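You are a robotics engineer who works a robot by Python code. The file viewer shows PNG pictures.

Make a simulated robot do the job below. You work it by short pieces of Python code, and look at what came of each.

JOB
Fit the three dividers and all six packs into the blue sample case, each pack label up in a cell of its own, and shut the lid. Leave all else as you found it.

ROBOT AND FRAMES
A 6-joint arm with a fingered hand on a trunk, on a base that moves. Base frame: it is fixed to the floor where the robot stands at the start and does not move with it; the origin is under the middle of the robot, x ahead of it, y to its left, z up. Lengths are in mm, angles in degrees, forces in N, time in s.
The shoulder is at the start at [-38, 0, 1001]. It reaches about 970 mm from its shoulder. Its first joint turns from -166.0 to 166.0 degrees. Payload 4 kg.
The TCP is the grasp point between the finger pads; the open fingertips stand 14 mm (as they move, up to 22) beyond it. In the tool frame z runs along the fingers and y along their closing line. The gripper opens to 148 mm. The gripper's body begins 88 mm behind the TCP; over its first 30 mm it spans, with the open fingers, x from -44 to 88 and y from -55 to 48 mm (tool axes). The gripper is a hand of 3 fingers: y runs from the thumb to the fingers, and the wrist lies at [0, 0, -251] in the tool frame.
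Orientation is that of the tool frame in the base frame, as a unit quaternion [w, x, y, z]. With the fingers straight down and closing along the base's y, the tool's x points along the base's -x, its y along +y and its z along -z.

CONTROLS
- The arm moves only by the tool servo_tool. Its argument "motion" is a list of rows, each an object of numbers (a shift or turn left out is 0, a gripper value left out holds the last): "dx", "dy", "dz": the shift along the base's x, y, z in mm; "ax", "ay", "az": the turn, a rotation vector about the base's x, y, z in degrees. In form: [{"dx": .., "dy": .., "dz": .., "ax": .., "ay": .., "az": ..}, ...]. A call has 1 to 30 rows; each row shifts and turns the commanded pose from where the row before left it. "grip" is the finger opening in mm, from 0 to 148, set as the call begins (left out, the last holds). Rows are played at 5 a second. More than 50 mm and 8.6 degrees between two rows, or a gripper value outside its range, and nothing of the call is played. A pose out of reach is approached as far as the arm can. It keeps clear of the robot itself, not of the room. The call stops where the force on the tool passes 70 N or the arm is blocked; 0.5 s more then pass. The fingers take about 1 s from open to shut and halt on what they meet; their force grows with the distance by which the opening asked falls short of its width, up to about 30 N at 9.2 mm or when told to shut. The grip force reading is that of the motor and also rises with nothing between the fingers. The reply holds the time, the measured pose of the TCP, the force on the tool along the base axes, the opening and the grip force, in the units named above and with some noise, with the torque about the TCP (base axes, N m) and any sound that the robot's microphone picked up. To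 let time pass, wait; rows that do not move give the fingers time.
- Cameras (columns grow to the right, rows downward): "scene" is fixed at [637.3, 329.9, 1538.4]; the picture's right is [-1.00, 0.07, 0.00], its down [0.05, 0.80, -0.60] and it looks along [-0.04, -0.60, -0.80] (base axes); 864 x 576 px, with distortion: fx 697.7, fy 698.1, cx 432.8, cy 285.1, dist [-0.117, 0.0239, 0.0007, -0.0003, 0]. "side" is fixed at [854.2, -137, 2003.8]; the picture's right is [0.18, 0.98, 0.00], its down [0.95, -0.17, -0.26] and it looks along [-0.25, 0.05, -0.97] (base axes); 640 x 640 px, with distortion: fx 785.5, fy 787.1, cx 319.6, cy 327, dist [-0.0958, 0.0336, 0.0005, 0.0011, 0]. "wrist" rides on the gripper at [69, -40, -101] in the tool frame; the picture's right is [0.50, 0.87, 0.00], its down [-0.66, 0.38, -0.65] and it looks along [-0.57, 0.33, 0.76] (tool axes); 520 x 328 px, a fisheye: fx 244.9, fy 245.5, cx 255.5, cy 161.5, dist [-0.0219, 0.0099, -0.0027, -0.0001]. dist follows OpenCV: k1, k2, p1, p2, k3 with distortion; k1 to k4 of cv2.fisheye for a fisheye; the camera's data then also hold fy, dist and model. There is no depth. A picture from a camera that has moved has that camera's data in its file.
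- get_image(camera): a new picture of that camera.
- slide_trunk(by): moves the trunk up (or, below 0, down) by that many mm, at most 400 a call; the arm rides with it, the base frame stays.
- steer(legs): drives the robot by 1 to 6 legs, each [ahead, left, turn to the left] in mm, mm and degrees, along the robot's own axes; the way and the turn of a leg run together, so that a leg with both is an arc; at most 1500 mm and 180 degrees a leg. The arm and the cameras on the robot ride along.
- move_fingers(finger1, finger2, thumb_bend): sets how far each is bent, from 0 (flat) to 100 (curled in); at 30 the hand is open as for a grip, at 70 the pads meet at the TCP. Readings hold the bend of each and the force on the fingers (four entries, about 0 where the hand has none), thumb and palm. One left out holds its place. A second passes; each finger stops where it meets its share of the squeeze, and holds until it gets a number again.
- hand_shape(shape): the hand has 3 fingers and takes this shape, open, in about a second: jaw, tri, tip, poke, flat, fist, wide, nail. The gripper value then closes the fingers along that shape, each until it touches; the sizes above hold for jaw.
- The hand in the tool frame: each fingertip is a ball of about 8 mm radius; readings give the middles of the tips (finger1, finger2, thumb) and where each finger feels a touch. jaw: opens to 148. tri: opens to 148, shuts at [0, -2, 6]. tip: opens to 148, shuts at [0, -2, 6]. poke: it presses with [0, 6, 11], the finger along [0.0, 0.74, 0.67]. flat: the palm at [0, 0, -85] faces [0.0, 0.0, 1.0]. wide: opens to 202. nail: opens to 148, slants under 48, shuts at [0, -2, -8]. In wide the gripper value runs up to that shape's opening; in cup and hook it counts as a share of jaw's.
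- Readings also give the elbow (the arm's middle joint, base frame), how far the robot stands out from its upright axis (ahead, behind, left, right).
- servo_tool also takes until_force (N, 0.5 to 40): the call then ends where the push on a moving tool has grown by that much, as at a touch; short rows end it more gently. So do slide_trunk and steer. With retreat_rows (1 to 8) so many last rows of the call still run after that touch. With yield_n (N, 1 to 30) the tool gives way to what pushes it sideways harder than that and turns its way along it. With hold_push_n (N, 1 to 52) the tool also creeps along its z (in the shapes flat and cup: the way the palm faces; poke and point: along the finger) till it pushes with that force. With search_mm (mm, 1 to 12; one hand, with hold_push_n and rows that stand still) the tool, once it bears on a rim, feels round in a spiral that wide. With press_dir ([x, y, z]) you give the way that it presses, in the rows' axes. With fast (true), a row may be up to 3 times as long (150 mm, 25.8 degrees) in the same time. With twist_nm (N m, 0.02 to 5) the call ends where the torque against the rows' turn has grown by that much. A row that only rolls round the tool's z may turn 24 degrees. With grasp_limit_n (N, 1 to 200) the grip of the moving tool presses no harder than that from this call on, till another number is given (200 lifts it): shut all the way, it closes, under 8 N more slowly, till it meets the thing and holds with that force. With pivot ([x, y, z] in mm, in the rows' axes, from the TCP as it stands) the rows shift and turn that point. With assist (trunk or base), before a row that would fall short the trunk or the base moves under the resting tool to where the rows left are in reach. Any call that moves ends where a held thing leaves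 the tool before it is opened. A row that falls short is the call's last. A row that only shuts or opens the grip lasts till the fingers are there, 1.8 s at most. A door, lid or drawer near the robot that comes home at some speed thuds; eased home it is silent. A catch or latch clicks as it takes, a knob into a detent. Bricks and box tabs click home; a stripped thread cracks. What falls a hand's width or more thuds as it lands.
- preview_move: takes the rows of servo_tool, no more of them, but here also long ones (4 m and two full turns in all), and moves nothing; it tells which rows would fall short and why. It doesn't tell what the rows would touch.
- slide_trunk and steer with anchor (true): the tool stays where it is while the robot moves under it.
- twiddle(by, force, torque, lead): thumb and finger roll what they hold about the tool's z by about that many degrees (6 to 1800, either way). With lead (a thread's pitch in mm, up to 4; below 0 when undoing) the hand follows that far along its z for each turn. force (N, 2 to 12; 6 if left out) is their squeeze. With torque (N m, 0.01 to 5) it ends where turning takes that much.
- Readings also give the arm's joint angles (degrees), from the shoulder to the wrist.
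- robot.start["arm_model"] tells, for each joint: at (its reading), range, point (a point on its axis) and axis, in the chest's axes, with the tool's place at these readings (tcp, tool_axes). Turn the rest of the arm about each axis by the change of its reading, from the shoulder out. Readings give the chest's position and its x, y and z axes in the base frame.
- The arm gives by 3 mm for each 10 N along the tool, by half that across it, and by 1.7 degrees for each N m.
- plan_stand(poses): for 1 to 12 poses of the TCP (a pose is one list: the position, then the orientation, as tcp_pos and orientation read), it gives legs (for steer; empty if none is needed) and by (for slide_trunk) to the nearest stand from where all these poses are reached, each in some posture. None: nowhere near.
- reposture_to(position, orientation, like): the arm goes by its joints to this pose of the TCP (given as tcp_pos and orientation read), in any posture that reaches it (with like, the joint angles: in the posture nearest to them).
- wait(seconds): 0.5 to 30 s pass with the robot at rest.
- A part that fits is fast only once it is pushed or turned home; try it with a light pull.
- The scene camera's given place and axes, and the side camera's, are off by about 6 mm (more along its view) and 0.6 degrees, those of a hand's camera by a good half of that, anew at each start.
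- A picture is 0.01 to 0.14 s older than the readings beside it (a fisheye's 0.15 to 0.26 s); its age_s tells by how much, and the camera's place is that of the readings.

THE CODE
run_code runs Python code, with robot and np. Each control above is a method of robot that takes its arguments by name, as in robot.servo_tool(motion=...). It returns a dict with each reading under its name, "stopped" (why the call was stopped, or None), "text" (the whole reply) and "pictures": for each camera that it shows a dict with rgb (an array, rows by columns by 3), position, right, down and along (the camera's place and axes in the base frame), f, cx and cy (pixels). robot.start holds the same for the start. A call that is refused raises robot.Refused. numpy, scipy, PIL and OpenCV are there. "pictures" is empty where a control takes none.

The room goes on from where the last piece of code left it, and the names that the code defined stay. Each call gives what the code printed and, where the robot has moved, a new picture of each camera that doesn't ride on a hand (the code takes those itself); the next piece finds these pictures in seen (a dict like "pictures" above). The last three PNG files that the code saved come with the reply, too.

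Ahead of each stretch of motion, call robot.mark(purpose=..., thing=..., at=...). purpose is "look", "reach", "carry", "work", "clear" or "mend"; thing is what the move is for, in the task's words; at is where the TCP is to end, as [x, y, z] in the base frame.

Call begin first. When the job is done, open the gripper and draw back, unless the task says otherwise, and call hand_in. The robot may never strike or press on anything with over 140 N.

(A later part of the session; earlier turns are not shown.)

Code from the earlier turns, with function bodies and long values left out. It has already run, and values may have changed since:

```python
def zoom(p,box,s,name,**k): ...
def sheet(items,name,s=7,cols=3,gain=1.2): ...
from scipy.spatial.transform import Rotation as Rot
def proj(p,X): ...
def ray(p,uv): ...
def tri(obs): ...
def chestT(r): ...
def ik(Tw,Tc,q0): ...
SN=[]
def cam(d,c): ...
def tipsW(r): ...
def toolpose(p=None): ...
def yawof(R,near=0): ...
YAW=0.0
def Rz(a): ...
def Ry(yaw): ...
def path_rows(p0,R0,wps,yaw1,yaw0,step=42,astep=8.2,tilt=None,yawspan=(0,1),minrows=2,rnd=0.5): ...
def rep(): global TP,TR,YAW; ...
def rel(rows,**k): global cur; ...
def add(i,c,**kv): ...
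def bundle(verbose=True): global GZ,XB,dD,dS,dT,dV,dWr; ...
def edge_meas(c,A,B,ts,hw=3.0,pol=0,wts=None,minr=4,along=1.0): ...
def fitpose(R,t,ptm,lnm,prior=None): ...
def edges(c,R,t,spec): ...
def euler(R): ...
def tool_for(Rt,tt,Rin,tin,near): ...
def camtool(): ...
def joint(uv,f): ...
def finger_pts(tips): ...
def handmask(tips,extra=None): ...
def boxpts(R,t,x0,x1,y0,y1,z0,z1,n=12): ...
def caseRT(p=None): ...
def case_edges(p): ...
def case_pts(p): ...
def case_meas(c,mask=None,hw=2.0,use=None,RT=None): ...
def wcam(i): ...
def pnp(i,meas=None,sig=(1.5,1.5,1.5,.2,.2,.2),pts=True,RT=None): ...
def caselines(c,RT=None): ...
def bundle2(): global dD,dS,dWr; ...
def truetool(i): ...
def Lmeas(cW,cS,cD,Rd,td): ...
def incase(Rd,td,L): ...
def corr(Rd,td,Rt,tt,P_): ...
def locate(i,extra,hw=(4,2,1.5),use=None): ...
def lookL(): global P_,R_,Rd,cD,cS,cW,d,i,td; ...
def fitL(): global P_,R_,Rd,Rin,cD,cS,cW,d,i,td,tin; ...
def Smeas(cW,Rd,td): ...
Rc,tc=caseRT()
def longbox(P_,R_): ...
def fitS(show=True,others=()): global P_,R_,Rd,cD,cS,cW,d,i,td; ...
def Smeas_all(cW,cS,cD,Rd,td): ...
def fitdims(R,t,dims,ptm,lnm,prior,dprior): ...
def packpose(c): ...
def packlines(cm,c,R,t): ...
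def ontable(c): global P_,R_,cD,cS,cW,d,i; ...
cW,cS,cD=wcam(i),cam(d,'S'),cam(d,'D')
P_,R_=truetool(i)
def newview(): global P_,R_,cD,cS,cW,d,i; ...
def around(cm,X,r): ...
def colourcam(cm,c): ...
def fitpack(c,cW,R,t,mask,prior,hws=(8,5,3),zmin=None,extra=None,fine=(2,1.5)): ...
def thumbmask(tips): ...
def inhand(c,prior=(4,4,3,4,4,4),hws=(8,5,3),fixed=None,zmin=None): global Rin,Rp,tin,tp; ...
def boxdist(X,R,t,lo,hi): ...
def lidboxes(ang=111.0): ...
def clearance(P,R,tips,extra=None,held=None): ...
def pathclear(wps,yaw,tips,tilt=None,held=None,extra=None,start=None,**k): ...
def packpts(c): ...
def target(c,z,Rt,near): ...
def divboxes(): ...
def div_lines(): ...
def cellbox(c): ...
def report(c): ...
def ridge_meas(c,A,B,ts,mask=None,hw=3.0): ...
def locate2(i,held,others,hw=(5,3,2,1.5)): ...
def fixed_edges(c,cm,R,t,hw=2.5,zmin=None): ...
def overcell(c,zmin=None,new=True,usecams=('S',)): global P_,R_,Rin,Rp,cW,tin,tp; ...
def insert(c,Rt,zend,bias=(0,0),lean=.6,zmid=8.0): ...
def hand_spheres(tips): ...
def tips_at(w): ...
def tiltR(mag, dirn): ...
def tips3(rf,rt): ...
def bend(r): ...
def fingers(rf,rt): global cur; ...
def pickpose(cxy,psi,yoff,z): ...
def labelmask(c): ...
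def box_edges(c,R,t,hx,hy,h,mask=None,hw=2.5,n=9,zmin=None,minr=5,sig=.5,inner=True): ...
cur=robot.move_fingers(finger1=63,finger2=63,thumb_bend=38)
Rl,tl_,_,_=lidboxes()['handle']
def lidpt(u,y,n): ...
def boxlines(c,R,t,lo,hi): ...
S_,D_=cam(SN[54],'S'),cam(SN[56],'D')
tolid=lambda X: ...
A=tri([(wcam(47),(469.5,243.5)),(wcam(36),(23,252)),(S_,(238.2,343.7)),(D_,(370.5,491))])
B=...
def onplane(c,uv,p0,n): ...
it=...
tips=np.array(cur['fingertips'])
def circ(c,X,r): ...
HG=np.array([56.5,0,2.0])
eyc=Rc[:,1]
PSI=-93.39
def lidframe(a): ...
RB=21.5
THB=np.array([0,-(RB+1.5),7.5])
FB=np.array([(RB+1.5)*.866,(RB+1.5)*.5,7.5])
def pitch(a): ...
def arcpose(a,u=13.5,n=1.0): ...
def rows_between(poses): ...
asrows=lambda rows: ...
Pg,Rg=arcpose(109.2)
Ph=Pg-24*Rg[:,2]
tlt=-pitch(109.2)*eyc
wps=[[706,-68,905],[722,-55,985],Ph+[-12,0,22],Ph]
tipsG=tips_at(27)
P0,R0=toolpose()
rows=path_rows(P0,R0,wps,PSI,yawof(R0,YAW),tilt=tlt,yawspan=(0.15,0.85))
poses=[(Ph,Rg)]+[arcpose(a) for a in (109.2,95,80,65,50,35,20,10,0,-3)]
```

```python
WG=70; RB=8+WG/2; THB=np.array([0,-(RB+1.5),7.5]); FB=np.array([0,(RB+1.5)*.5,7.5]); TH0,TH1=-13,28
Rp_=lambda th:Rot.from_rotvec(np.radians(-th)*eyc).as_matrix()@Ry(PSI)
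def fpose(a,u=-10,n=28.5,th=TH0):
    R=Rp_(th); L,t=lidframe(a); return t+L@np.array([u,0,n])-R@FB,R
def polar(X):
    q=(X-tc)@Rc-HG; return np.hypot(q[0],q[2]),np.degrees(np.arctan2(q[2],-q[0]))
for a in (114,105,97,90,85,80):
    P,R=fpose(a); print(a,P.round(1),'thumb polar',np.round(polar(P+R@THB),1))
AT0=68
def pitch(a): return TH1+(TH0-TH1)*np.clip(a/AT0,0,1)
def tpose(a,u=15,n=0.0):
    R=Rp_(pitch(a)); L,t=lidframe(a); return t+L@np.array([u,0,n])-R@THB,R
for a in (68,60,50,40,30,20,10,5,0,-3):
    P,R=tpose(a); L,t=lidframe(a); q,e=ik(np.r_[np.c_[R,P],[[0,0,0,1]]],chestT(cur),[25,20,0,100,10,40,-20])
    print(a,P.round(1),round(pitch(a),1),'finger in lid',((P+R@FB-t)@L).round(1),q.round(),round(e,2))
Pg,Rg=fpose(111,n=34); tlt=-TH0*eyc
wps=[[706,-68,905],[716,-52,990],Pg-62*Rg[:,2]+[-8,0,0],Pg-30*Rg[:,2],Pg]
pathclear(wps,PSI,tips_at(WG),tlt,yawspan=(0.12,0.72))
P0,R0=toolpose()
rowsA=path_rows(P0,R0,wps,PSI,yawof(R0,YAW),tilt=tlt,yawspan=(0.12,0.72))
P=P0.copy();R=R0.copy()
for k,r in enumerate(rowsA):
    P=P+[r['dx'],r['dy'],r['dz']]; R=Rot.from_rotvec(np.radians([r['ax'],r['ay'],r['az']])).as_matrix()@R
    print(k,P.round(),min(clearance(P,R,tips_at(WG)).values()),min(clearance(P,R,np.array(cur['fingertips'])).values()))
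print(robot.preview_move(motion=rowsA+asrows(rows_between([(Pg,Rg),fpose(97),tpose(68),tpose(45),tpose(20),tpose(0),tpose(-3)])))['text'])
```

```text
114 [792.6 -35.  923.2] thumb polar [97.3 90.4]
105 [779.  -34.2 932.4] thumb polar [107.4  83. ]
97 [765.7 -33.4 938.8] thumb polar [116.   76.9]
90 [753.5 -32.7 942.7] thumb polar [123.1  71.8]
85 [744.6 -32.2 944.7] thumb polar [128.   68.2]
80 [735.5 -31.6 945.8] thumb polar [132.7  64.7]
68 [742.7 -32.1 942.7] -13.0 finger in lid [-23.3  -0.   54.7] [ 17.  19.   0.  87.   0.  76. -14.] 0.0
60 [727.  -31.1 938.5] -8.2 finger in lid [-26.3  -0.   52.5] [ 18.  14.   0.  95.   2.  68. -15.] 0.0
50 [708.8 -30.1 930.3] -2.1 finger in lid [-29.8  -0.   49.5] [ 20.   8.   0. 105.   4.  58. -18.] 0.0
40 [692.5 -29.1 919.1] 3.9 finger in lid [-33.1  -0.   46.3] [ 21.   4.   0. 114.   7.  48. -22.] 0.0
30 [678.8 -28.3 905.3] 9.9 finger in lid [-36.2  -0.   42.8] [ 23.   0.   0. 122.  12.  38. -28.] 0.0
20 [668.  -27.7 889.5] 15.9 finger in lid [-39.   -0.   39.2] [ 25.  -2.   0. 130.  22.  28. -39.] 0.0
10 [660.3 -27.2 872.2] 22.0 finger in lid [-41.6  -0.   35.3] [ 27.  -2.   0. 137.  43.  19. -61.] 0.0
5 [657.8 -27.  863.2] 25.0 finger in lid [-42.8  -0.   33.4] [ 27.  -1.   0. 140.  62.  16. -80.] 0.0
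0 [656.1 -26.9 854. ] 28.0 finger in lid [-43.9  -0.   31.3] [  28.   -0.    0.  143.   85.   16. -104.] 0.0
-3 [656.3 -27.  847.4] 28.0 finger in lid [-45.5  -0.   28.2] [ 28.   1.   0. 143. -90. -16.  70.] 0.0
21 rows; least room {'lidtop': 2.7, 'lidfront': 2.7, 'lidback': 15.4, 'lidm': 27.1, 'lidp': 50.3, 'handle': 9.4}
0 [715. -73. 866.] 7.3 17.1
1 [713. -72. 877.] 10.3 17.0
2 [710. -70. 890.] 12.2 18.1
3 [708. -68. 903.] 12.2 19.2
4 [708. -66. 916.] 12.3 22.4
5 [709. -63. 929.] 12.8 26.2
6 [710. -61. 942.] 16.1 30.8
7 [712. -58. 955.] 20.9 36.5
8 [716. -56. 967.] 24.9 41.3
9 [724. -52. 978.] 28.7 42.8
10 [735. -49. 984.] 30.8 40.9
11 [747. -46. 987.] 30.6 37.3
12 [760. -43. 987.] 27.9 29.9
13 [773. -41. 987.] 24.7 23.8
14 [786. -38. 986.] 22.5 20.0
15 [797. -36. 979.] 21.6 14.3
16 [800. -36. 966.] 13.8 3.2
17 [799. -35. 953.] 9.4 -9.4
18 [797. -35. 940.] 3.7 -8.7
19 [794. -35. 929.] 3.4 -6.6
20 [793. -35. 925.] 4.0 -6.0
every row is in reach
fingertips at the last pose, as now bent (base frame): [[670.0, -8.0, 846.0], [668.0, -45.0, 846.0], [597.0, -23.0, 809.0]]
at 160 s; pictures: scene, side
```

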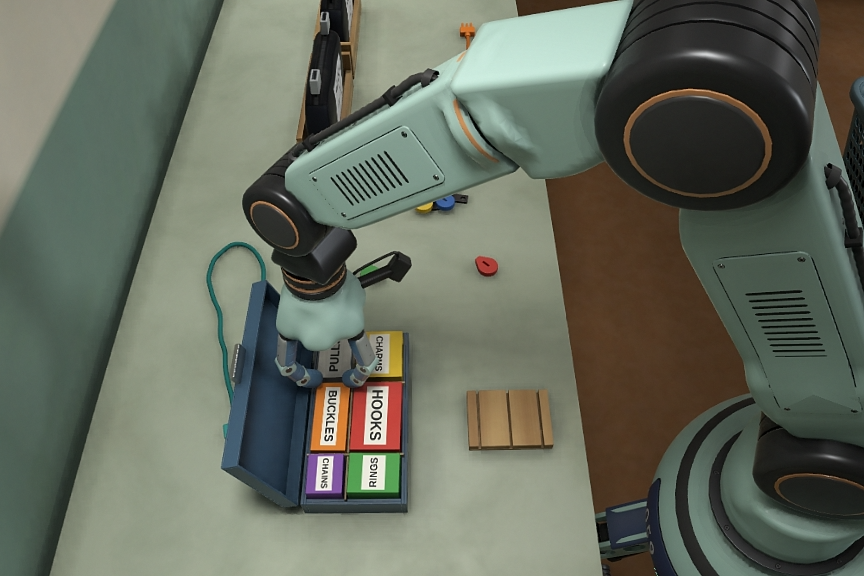

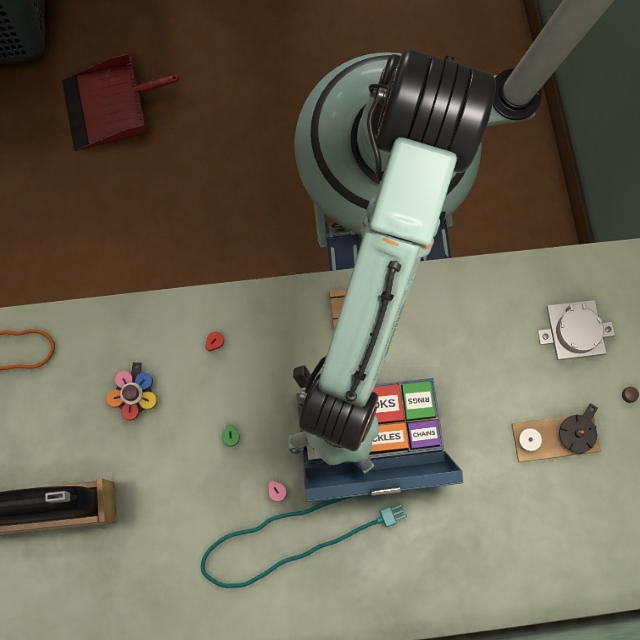

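```python
WG=76; RB=8+WG/2; THB=np.array([0,-(RB+1.5),7.5]); FB=np.array([0,(RB+1.5)*.5,7.5]); TH0,TH1=-13,26
Pg,Rg=fpose(111,n=36.5)
wps=[[706,-68,905],[716,-52,988],Pg-60*Rg[:,2]+[-4,0,0],Pg-30*Rg[:,2]+[2,0,0],Pg]
pathclear(wps,PSI,tips_at(WG),tlt,yawspan=(0.12,0.75))
P0,R0=toolpose()
rowsA=path_rows(P0,R0,wps,PSI,yawof(R0,YAW),tilt=tlt,yawspan=(0.12,0.75))
robot.mark(purpose='reach',thing='lid of the sample case',at=[float(v) for v in Pg.round()])
cur=robot.servo_tool(motion=rowsA[:4])
if not cur['stopped']: cur=robot.servo_tool(motion=rowsA[4:],grip=WG,grasp_limit_n=200)
YAW=PSI; rep(); print(Pg)
newview()
L,t=lidframe(111)
zoom(cW,(40,0,480,300),3.2,'a.png',gain=1.3,lines=boxlines(cW,L,t,(0,-20,11),(14,20,16))+boxlines(cW,L,t,(-111,-105.5,0),(0,105.5,18.5)))
print([((P_+R_@q-t)@L).round(1) for q in np.array(cur['fingertips'])])
```

```text
20 rows; least room {'lidtop': 3.1, 'lidfront': 5.9, 'lidback': 16.5, 'lidm': 25.8, 'lidp': 49.1, 'handle': 13.7}
t 164.6 stop: None | TP [793.5  -34.19 924.31] yaw -93.24 ztilt [-13.16   0.85] | read [793.0, -34.1, 923.9] F [0.0, 1.2, -0.1] T [0.01, 0.01, 0.0] w 76.3 gf 0.1
   tips [[40.7, 23.2, 6.1], [-39.7, 23.3, 5.3], [0.3, -46.5, 5.7]] bend [49.0, 49.0, 49.0] ff [0.0, 0.0, 0.1, 0.0, 0.0, 0.1] q [15.6, 27.6, 0.0, 74.9, 0.4, 79.7, -12.5]
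   >> ["joints allow a turn about the tool's z of: [180.0, -160.0]"]
[794.22901168 -35.12657007 923.95250909]
[array([-8.7, 41.7, 34.8]), array([ -8. , -38.7,  35. ]), array([-17.7,   1.1, -34.2])]
at 165 s; pictures: scene, side, a.png
```

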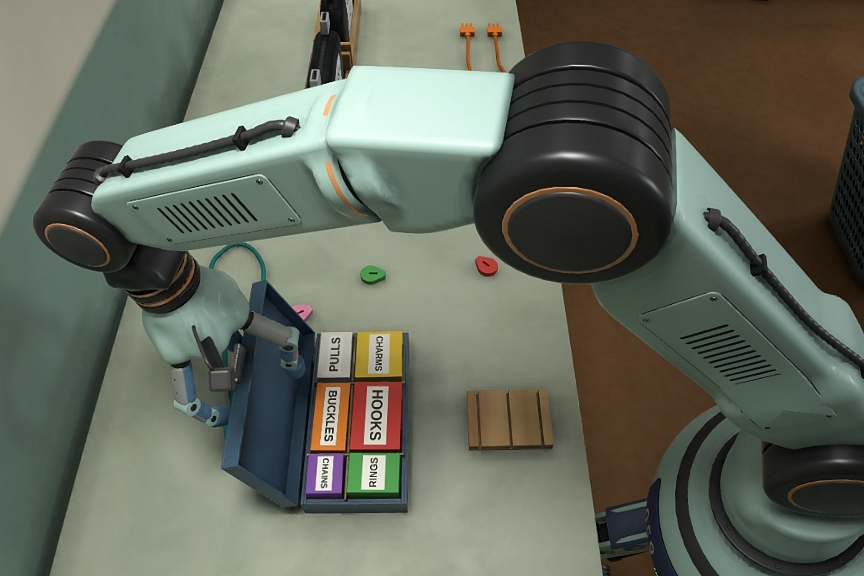

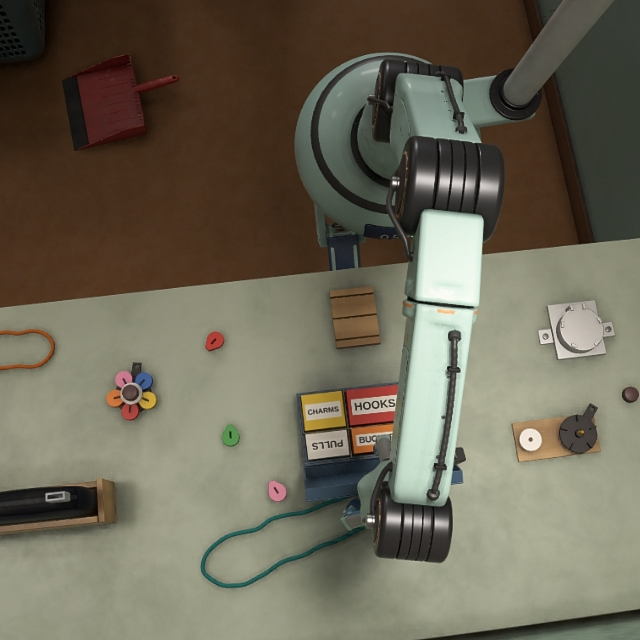

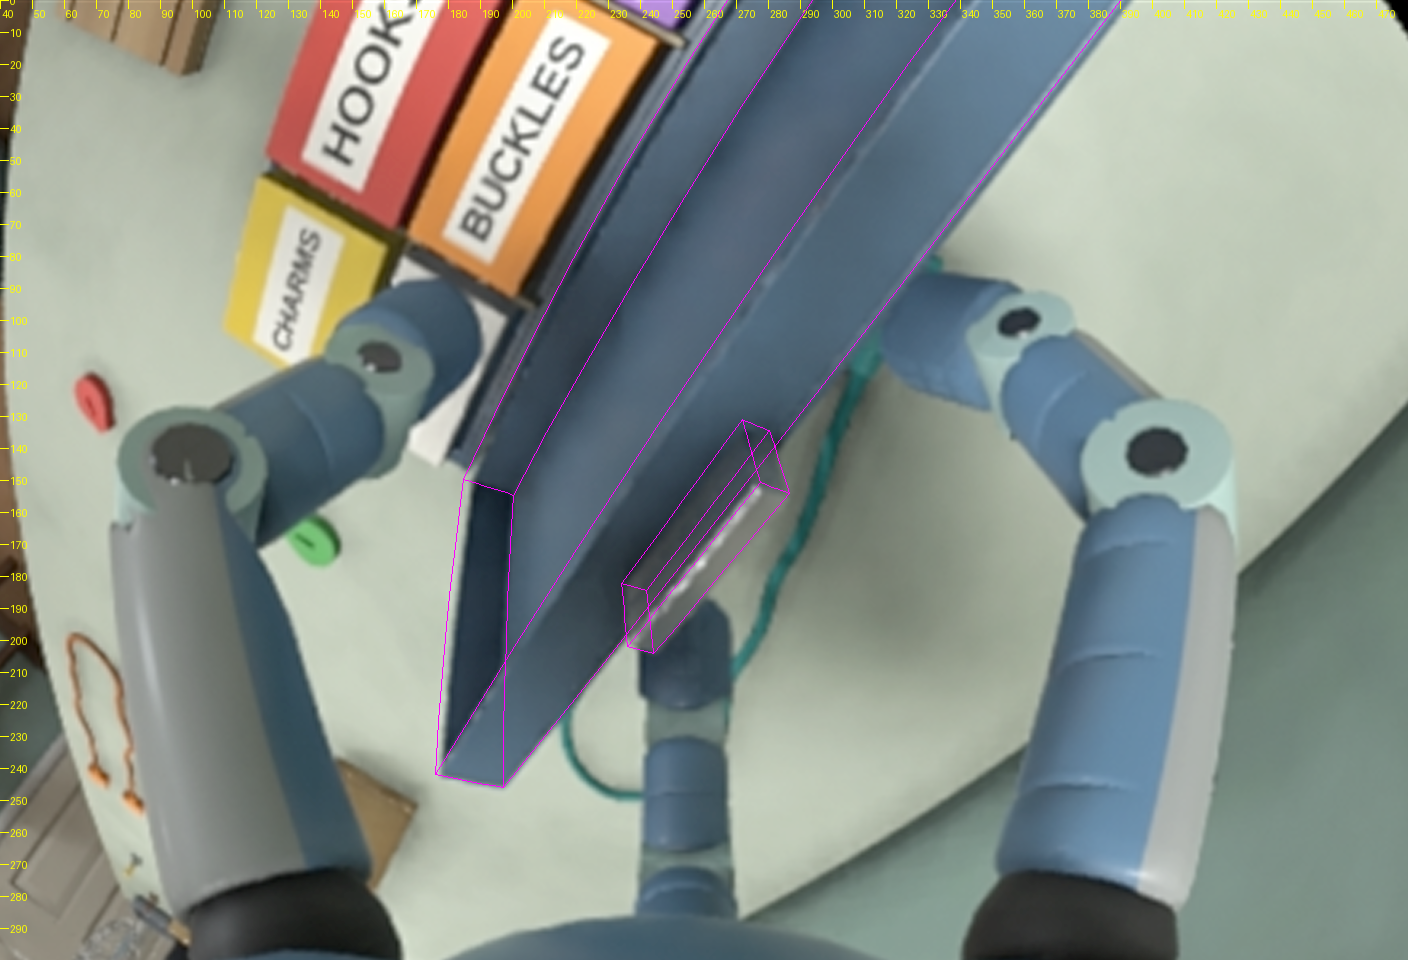

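```python
AT0=67
def lidangle(c,a0):
    return a0
seq=[(Pg,Rg)]+[fpose(a) for a in (112,107,101,95,89)]+[tpose(a) for a in (63,57,51,47,45)]
for P,R in seq: print(P.round(1),np.round(polar(P+R@THB),1),np.round(polar(P+R@FB),1))
robot.mark(purpose='work',thing='lid of the sample case',at=[float(v) for v in tpose(0)[0].round()])
rel(rows_between(seq)+[[0,0,0],[0,0,0]])
print([l for l in cur['text'].split('\n') if 'sound' in l or 'touch' in l])
newview()
L,t=lidframe(45)
zoom(cW,(40,0,480,300),3.2,'a.png',gain=1.3,lines=boxlines(cW,L,t,(0,-20,11),(14,20,16))+boxlines(cW,L,t,(-111,-105.5,0),(0,105.5,18.5)))
zoom(cS,(250,280,450,530),4.5,'b.png',gain=1.3,lines=boxlines(cS,L,t,(-111,-105.5,0),(0,105.5,18.5)))
```

```text
[794.2 -35.1 924. ] [98.8 89.6] [107.6 129.7]
[788.3 -34.8 925.7] [100.8  86.2] [105.3 126.6]
[780.7 -34.3 930.9] [106.7  82.3] [105.3 121.6]
[771.  -33.8 936.2] [113.6  77.8] [105.3 115.6]
[760.8 -33.1 940.4] [120.2  73.5] [105.3 109.6]
[750.3 -32.5 943.5] [126.5  69.3] [105.3 103.6]
[735.7 -31.7 939.3] [126.9  62.1] [99.5 96.1]
[724.4 -31.  935.4] [126.9  56.1] [96.4 89.9]
[713.6 -30.4 930.3] [126.9  50.1] [93.4 83.7]
[706.8 -29.9 926.4] [126.9  46.1] [91.3 79.4]
[703.5 -29.8 924.2] [126.9  44.1] [90.3 77.3]
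t 167.3 stop: None | TP [702.08 -27.9  922.34] yaw -93.27 ztilt [-0.22 -0.01] | read [703.5, -28.5, 923.7] F [-0.08, -0.08, 0.1] T [0.0, 0.01, -0.01] w 76.3 gf 0.1
   tips [[40.7, 23.2, 6.1], [-39.7, 23.3, 5.3], [0.3, -46.5, 5.7]] bend [49.0, 49.0, 49.0] ff [0.1, 0.0, 0.0, 0.1, 0.0, 0.1] q [19.8, 6.8, 0.0, 108.5, 4.7, 54.4, -18.9]
   >> ["joints allow a turn about the tool's z of: [190.0, -150.0]"]
[]
at 167 s; pictures: scene, side, a.png, b.png
```

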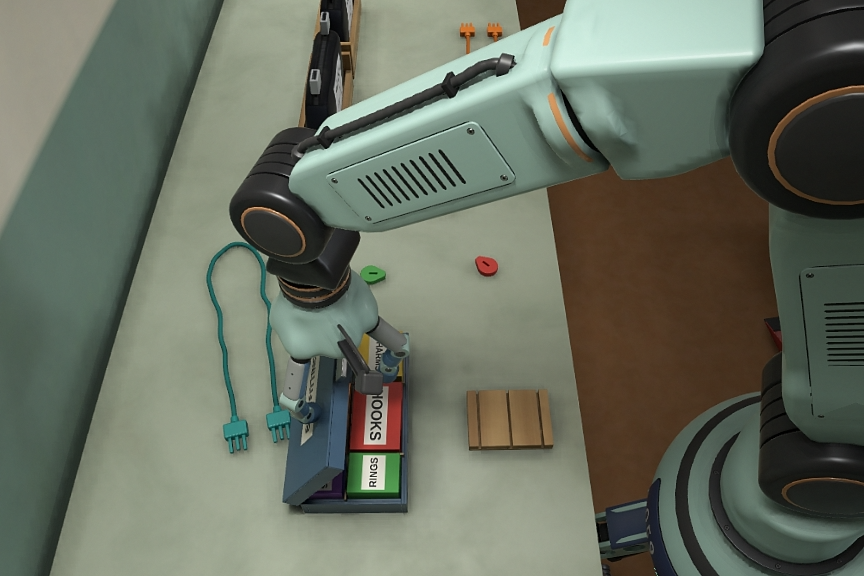

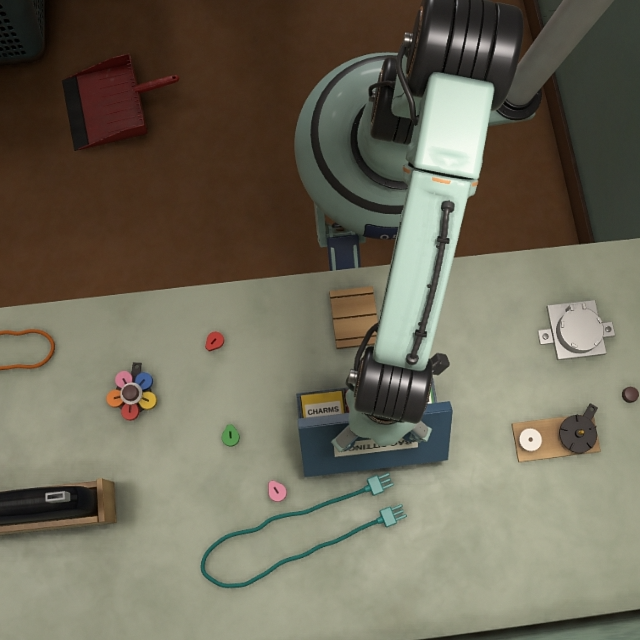

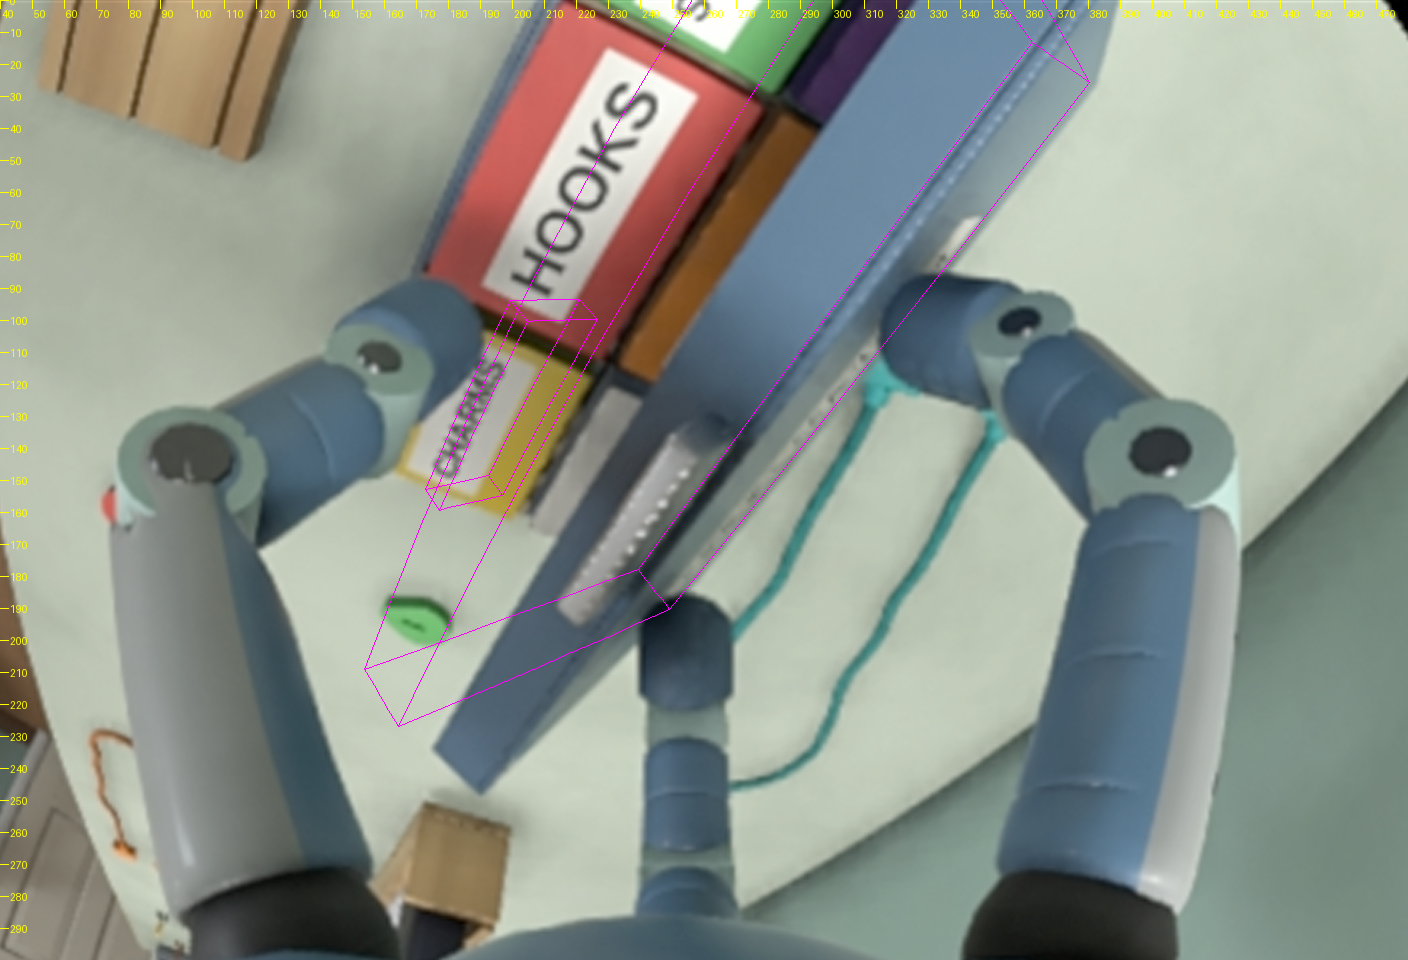

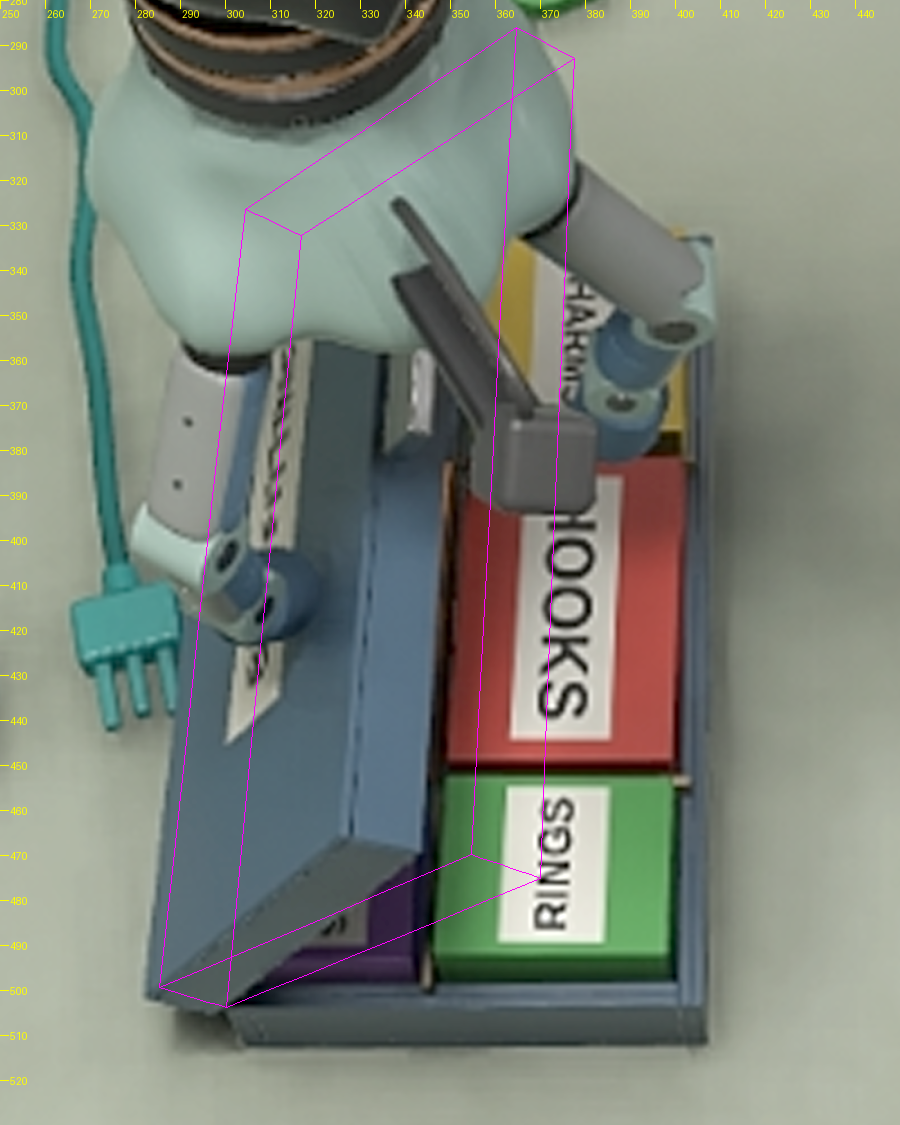

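```python
seq=[tpose(a) for a in (45,41,36,30.5,25,20,15.5,11.5,8,5,3)]
rel(rows_between(seq))
print([l for l in cur['text'].split('\n') if 'sound' in l or 'touch' in l])
if not cur['stopped']:
    P1,R1=seq[-1]; P2,R2=tpose(0)
    rows=rows_between([tpose(3),tpose(1.5),tpose(0)])+[[0,0,-2,0,0,0]]*5+[[0,0,0,0,0,0]]
    rel(rows,until_force=8)
print(cur['text'])
newview()
L,t=lidframe(0)
zoom(cW,(40,0,480,300),3.2,'a.png',gain=1.3,lines=boxlines(cW,L,t,(0,-20,11),(14,20,16))+boxlines(cW,L,t,(-111,-105.5,0),(0,105.5,18.5)))
zoom(cS,(270,300,450,530),5,'b.png',gain=1.4)
```

```text
t 169.8 stop: None | TP [659.91 -25.83 858.55] yaw -93.29 ztilt [23.25 -1.58] | read [659.7, -25.8, 858.4] F [-1.2, 0.4, -1.3] T [0.0, -0.02, -0.02] w 77.2 gf 0.1
   tips [[40.7, 23.2, 6.1], [-39.7, 23.3, 5.3], [0.0, -47.1, 6.3]] bend [49.0, 49.0, 49.0] ff [0.0, 0.0, 0.0, 0.0, 1.1, 0.0] q [26.5, -0.6, 0.0, 139.1, 57.8, 16.1, -75.7]
   >> ['touch: [-, -, [-0.1, -42.0, -2.6]]', "joints allow a turn about the tool's z of: [250.0, -90.0]"]
['touch: [-, -, [-0.1, -42.0, -2.6]]']
t 171.5 stop: stopped in row 6: the force on the tool changed by as much as was asked; the commanded pose now lies on the row's line, as far along as the tool got | TP [659.12 -26.7  851.89] yaw -93.19 ztilt [25.02 -1.62] | read [658.7, -26.2, 851.9] F [0.1, -0.5, 3.9] T [0.01, -0.13, 0.04] w 76.4 gf 0.0
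   tips [[40.7, 23.2, 6.1], [-39.7, 23.3, 5.3], [-0.4, -46.4, 6.2]] bend [49.0, 49.0, 50.0] ff [2.1, 1.7, 0.0, 0.0, 0.2, 0.1] q [27.1, 0.2, 0.0, 140.8, 73.8, 15.2, -92.3]
   >> ['touch: [[44.2, 19.5, 14.5], [-42.4, 20.0, 15.0], -]', "joints allow a turn about the tool's z of: [260.0, -80.0]", 'heard: click', "stopped in row 6: the force on the tool changed by as much as was asked; the commanded pose now lies on the row's line, as far along as the tool got"]
time: 171.5
tcp_pos: [658.7, -26.2, 851.9]
orientation: [0.163, 0.709, 0.669, 0.154]
ft_force: [0.1, -0.5, 3.9]
torque: [0.01, -0.13, 0.04]
gripper_width: 76.4
gripper_force: 0.0
shape: jaw
bend: [49.0, 49.0, 50.0]
finger forces: [2.1, 1.7, 0.0, 0.0, 0.2, 0.1]
fingertips: [[40.7, 23.2, 6.1], [-39.7, 23.3, 5.3], [-0.4, -46.4, 6.2]]
touch: [[44.2, 19.5, 14.5], [-42.4, 20.0, 15.0], -]
joint angles: [27.1, 0.2, 0.0, 140.8, 73.8, 15.2, -92.3]
elbow: [381.6, 91.5, 1359.1]
joints allow a turn about the tool's z of: [260.0, -80.0]
trunk travel left (down, up): [-150.0, 167.0]
robot x, y, heading: [313.0, 107.6, 0.2]
stands out: [386.0, 316.0, 338.0, 260.0]
chest position: [245.6, 111.0, 1006.8]
chest axes: [[0.9806, 0.0002, -0.1959], [-0.0003, 1.0, 0.0], [0.1959, 0.0001, 0.9806]]
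heard: click
stopped in row 6: the force on the tool changed by as much as was asked; the commanded pose now lies on the row's line, as far along as the tool got
at 172 s; pictures: scene, side, a.png, b.png
```

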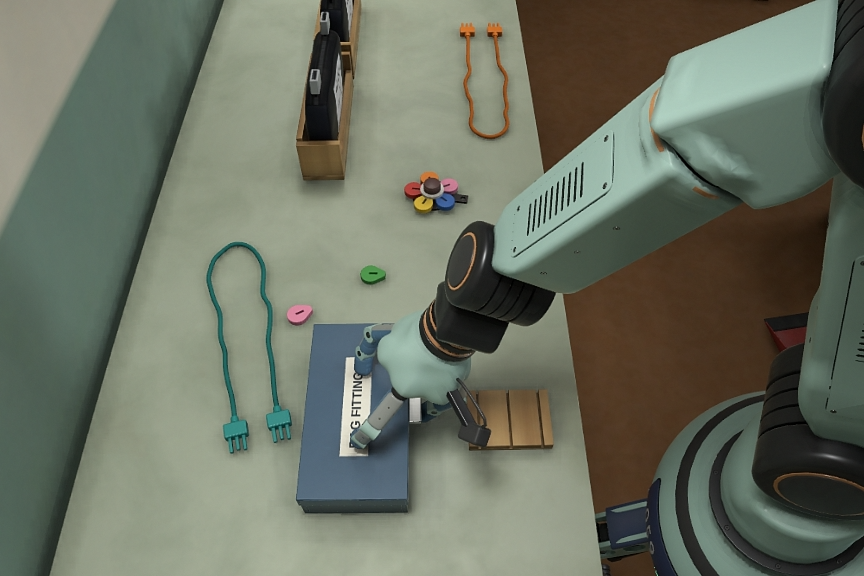

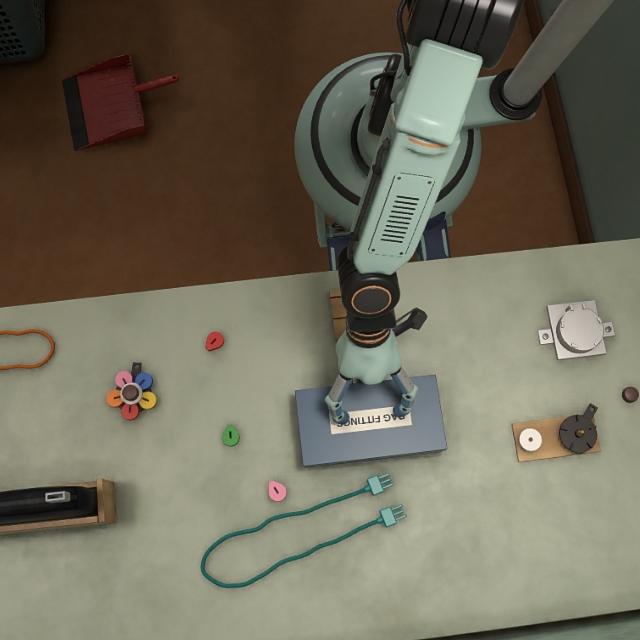

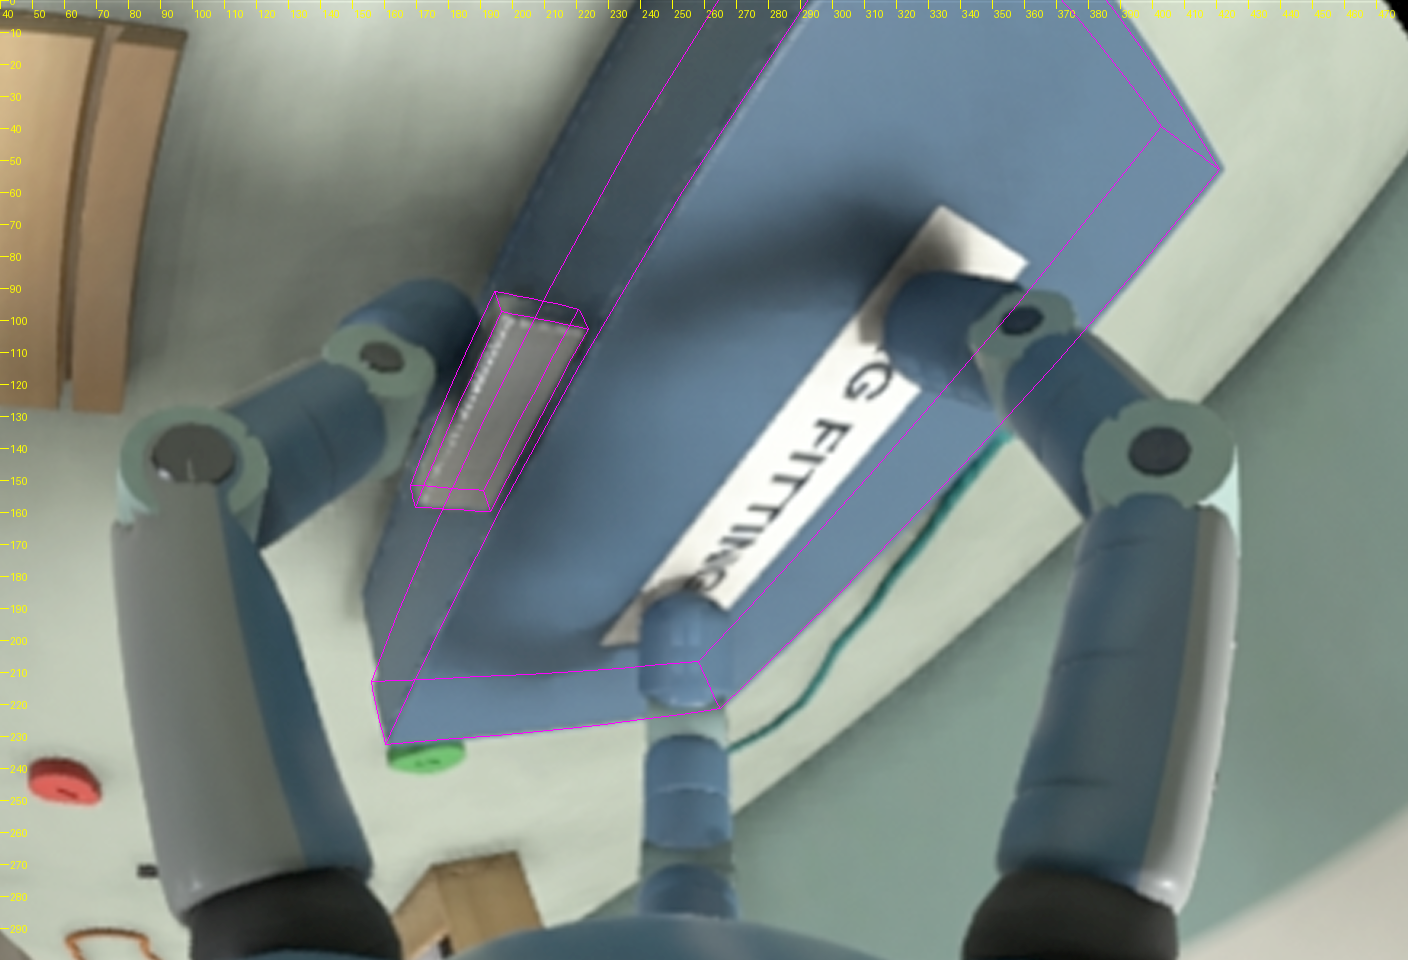

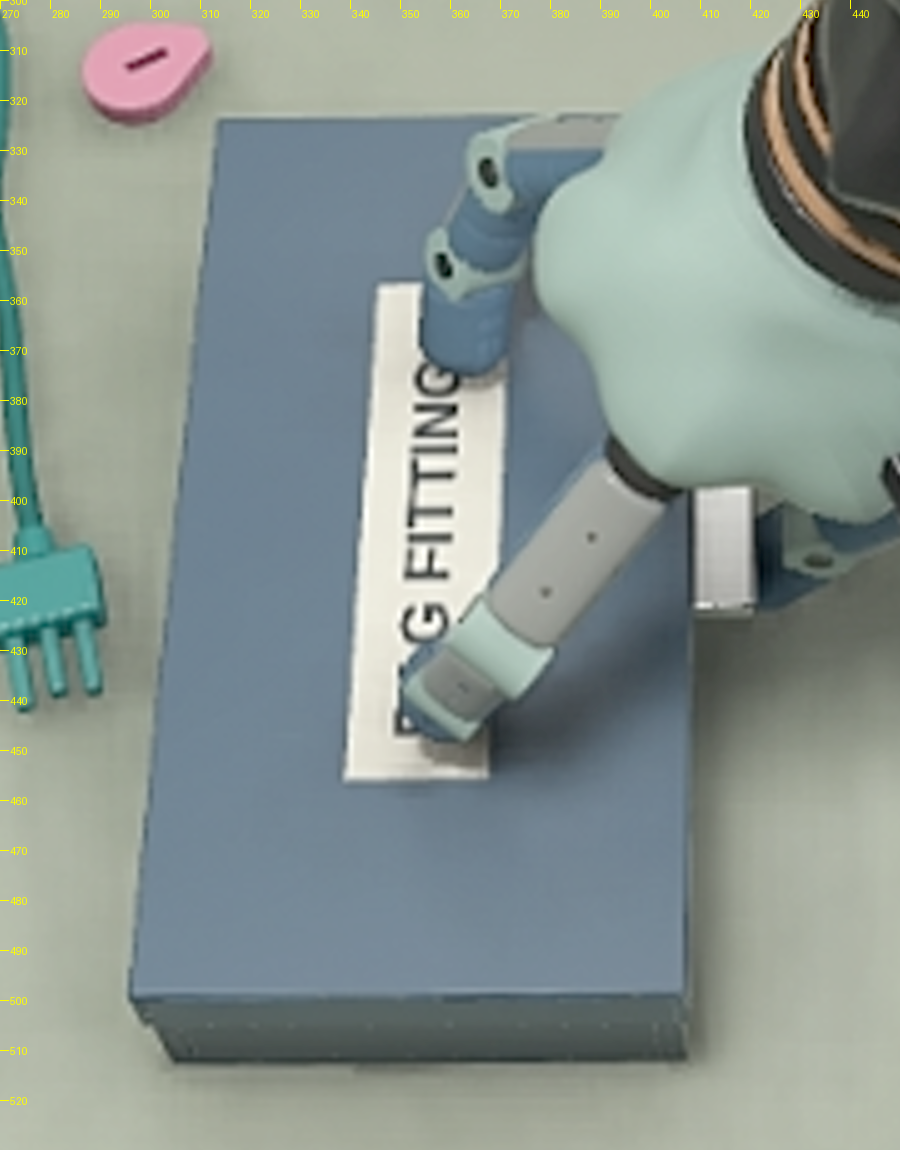

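```python
P0,R0=toolpose(); exc=Rc[:,0]
Pend=np.array([590,40,1010.])
robot.mark(purpose='clear',thing='lid of the sample case',at=[590,40,1010])
first=[np.r_[-3*exc+[0,0,1.2],0,0,0],np.r_[-5*exc+[0,0,2.5],0,0,0]]
P1=P0+first[0][:3]+first[1][:3]
rows=asrows(first)+path_rows(P1,R0,[P1+[-8,0,40],Pend],PSI,yawof(R0,YAW),tilt=-5*eyc,yawspan=(0.2,1),step=32)
# thumb ball in the lid frame along the way
L,t=lidframe(0); P=P0.copy(); R=R0.copy()
for r in rows[:6]:
    P=P+[r['dx'],r['dy'],r['dz']]; R=Rot.from_rotvec(np.radians([r['ax'],r['ay'],r['az']])).as_matrix()@R
    print(((P+R@np.array([0,-65.5,7.5])-t)@L).round(1),((P+R@np.array([0,32.7,7.5])-t)@L).round(1))
pv=robot.preview_move(motion=rows)['text']; print(len(rows),pv)
if pv.startswith('every row'):
    cur=robot.servo_tool(motion=rows,grip=112); rep(); print([l for l in cur['text'].split('\n') if 'heard' in l])
    newview()
    zoom(cS,(270,300,450,530),5,'a.png',gain=1.4,lines=boxlines(cS,L,t,(-111,-105.5,0),(0,105.5,18.5)))
    zoom(cW,(0,0,520,328),2.6,'b.png',gain=1.4)
```

```text
[34.8  0.1 -8.9] [-53.5   0.6  34.1]
[39.8  0.1 -6.4] [-48.5   0.6  36.6]
[42.  -0.1  4.6] [-46.3   0.4  47.6]
[47.7  1.2 29.1] [-40.6   1.7  72.1]
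[60.  10.6 57.5] [-31.1  11.   94.1]
[73.3 23.  84.1] [-20.2  23.3 114.3]
10 every row is in reach
fingertips at the last pose, as now bent (base frame): [[615.0, 79.0, 1005.0], [610.0, -1.0, 1005.0], [544.0, 44.0, 1000.0]]
t 174.0 stop: None | TP [ 589.31   39.95 1007.37] yaw -93.79 ztilt [ 5.05 -0.32] | read [589.5, 40.7, 1009.2] F [-0.5, 0.2, -0.1] T [-0.02, 0.03, 0.0] w 114.0 gf 0.1
   tips [[56.5, 31.8, 5.9], [-55.5, 31.9, 5.4], [0.4, -64.1, 5.9]] bend [39.0, 40.0, 39.0] ff [0.0, 0.1, 0.0, 0.0, 0.0, 0.1] q [16.4, -20.7, 0.0, 125.8, 5.0, 59.2, -14.4]
   >> ["joints allow a turn about the tool's z of: [180.0, -150.0]"]
[]
at 174 s; pictures: scene, side, a.png, b.png
```

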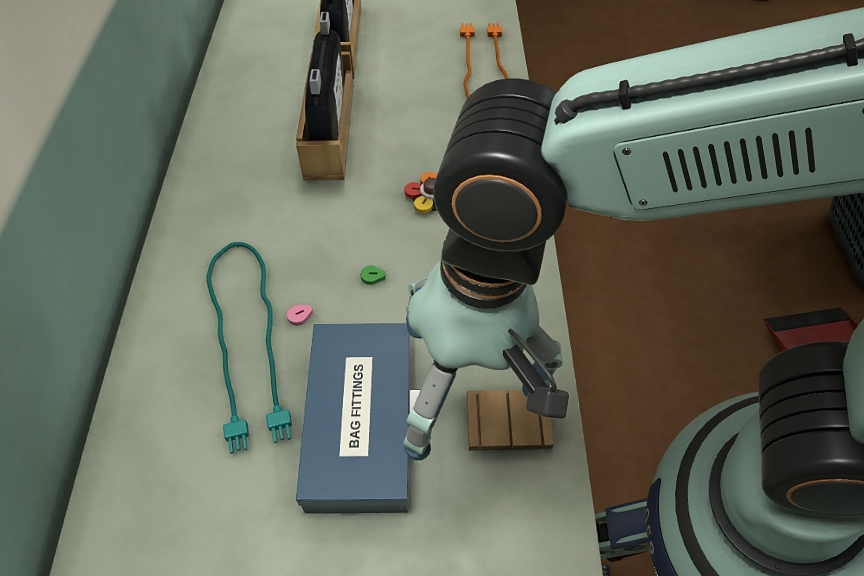

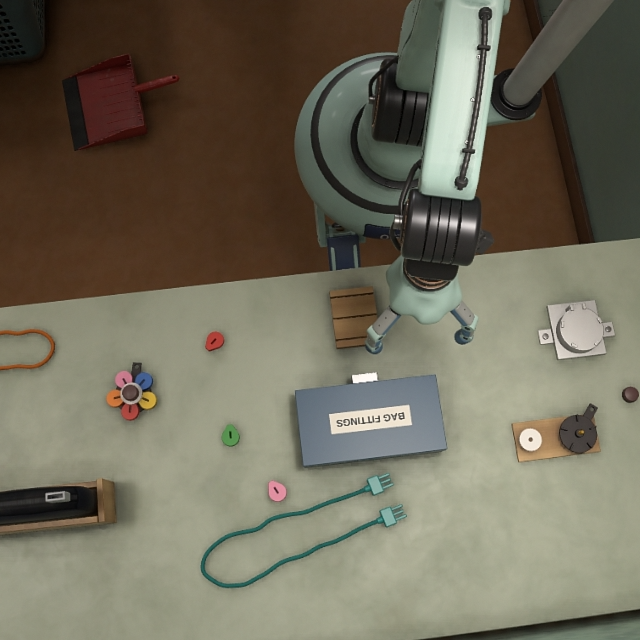

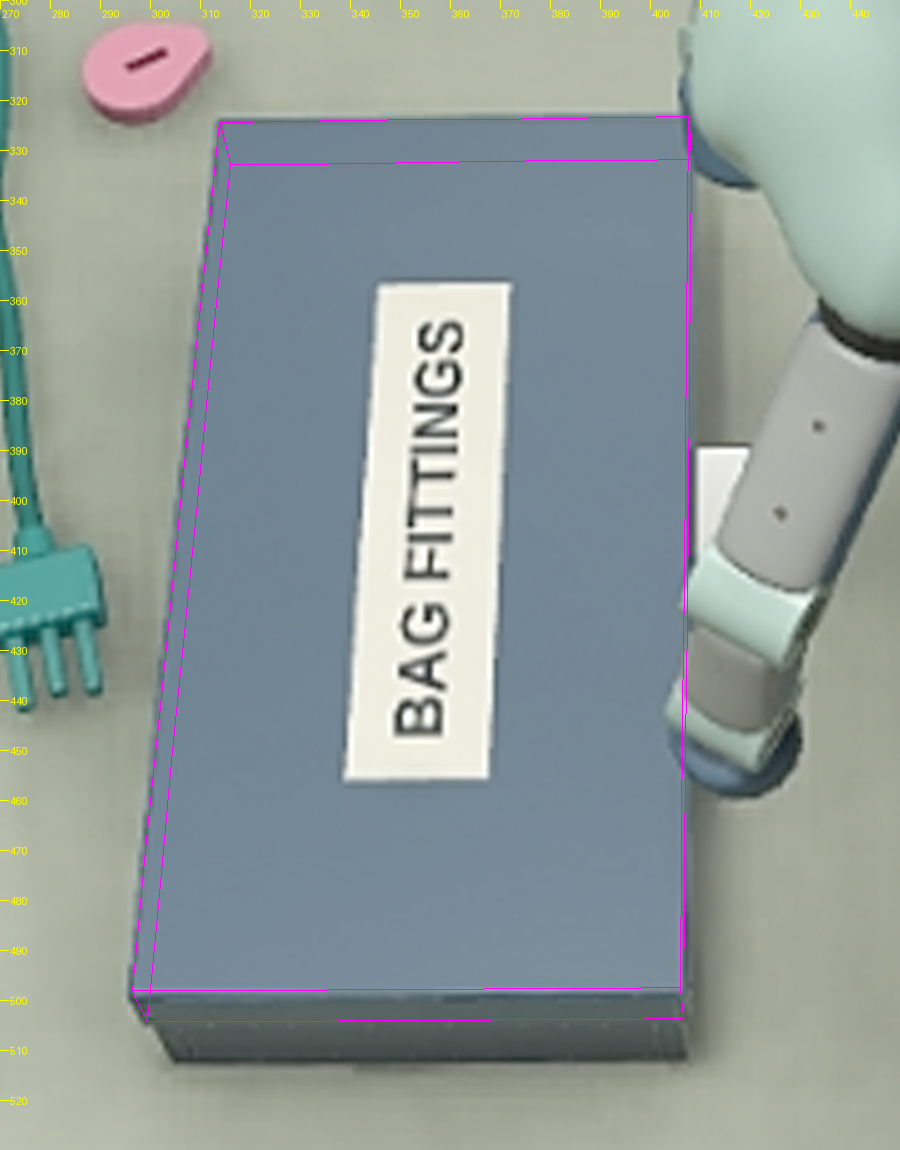

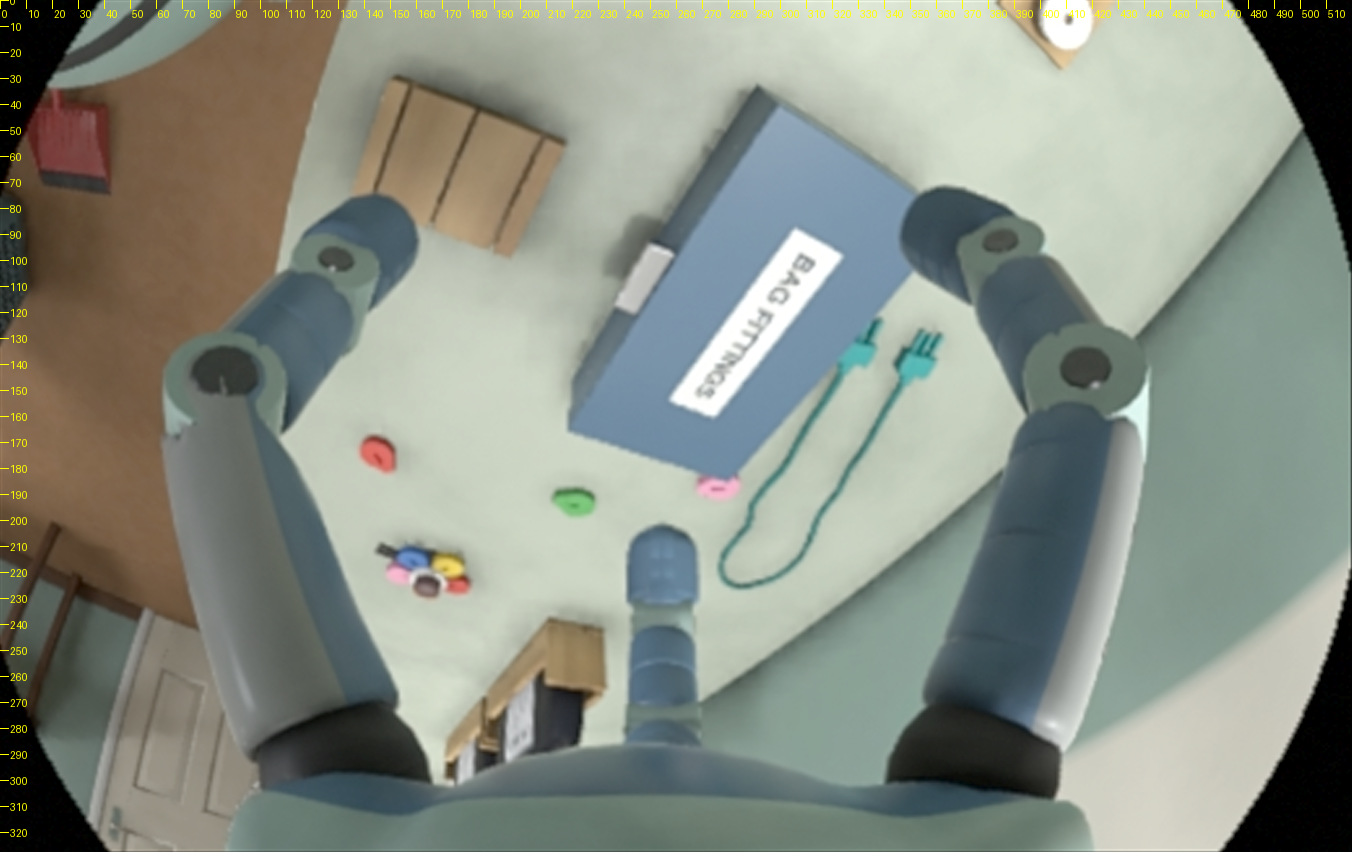

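```python
from PIL import Image
a=robot.start['pictures']['side']['rgb']; b=robot.get_image(camera='side')['pictures']['side']['rgb']
Image.fromarray(np.concatenate([a[230:],b[230:]],0).astype(np.uint8)).resize((960,1230)).save('a.png')
a=robot.start['pictures']['scene']['rgb']; b=robot.get_image(camera='scene')['pictures']['scene']['rgb']
Image.fromarray(np.concatenate([a[:,120:620],b[:,120:620]],1).astype(np.uint8)).resize((1400,806)).save('b.png')
```

```text
at 174 s; pictures: a.png, b.png
```

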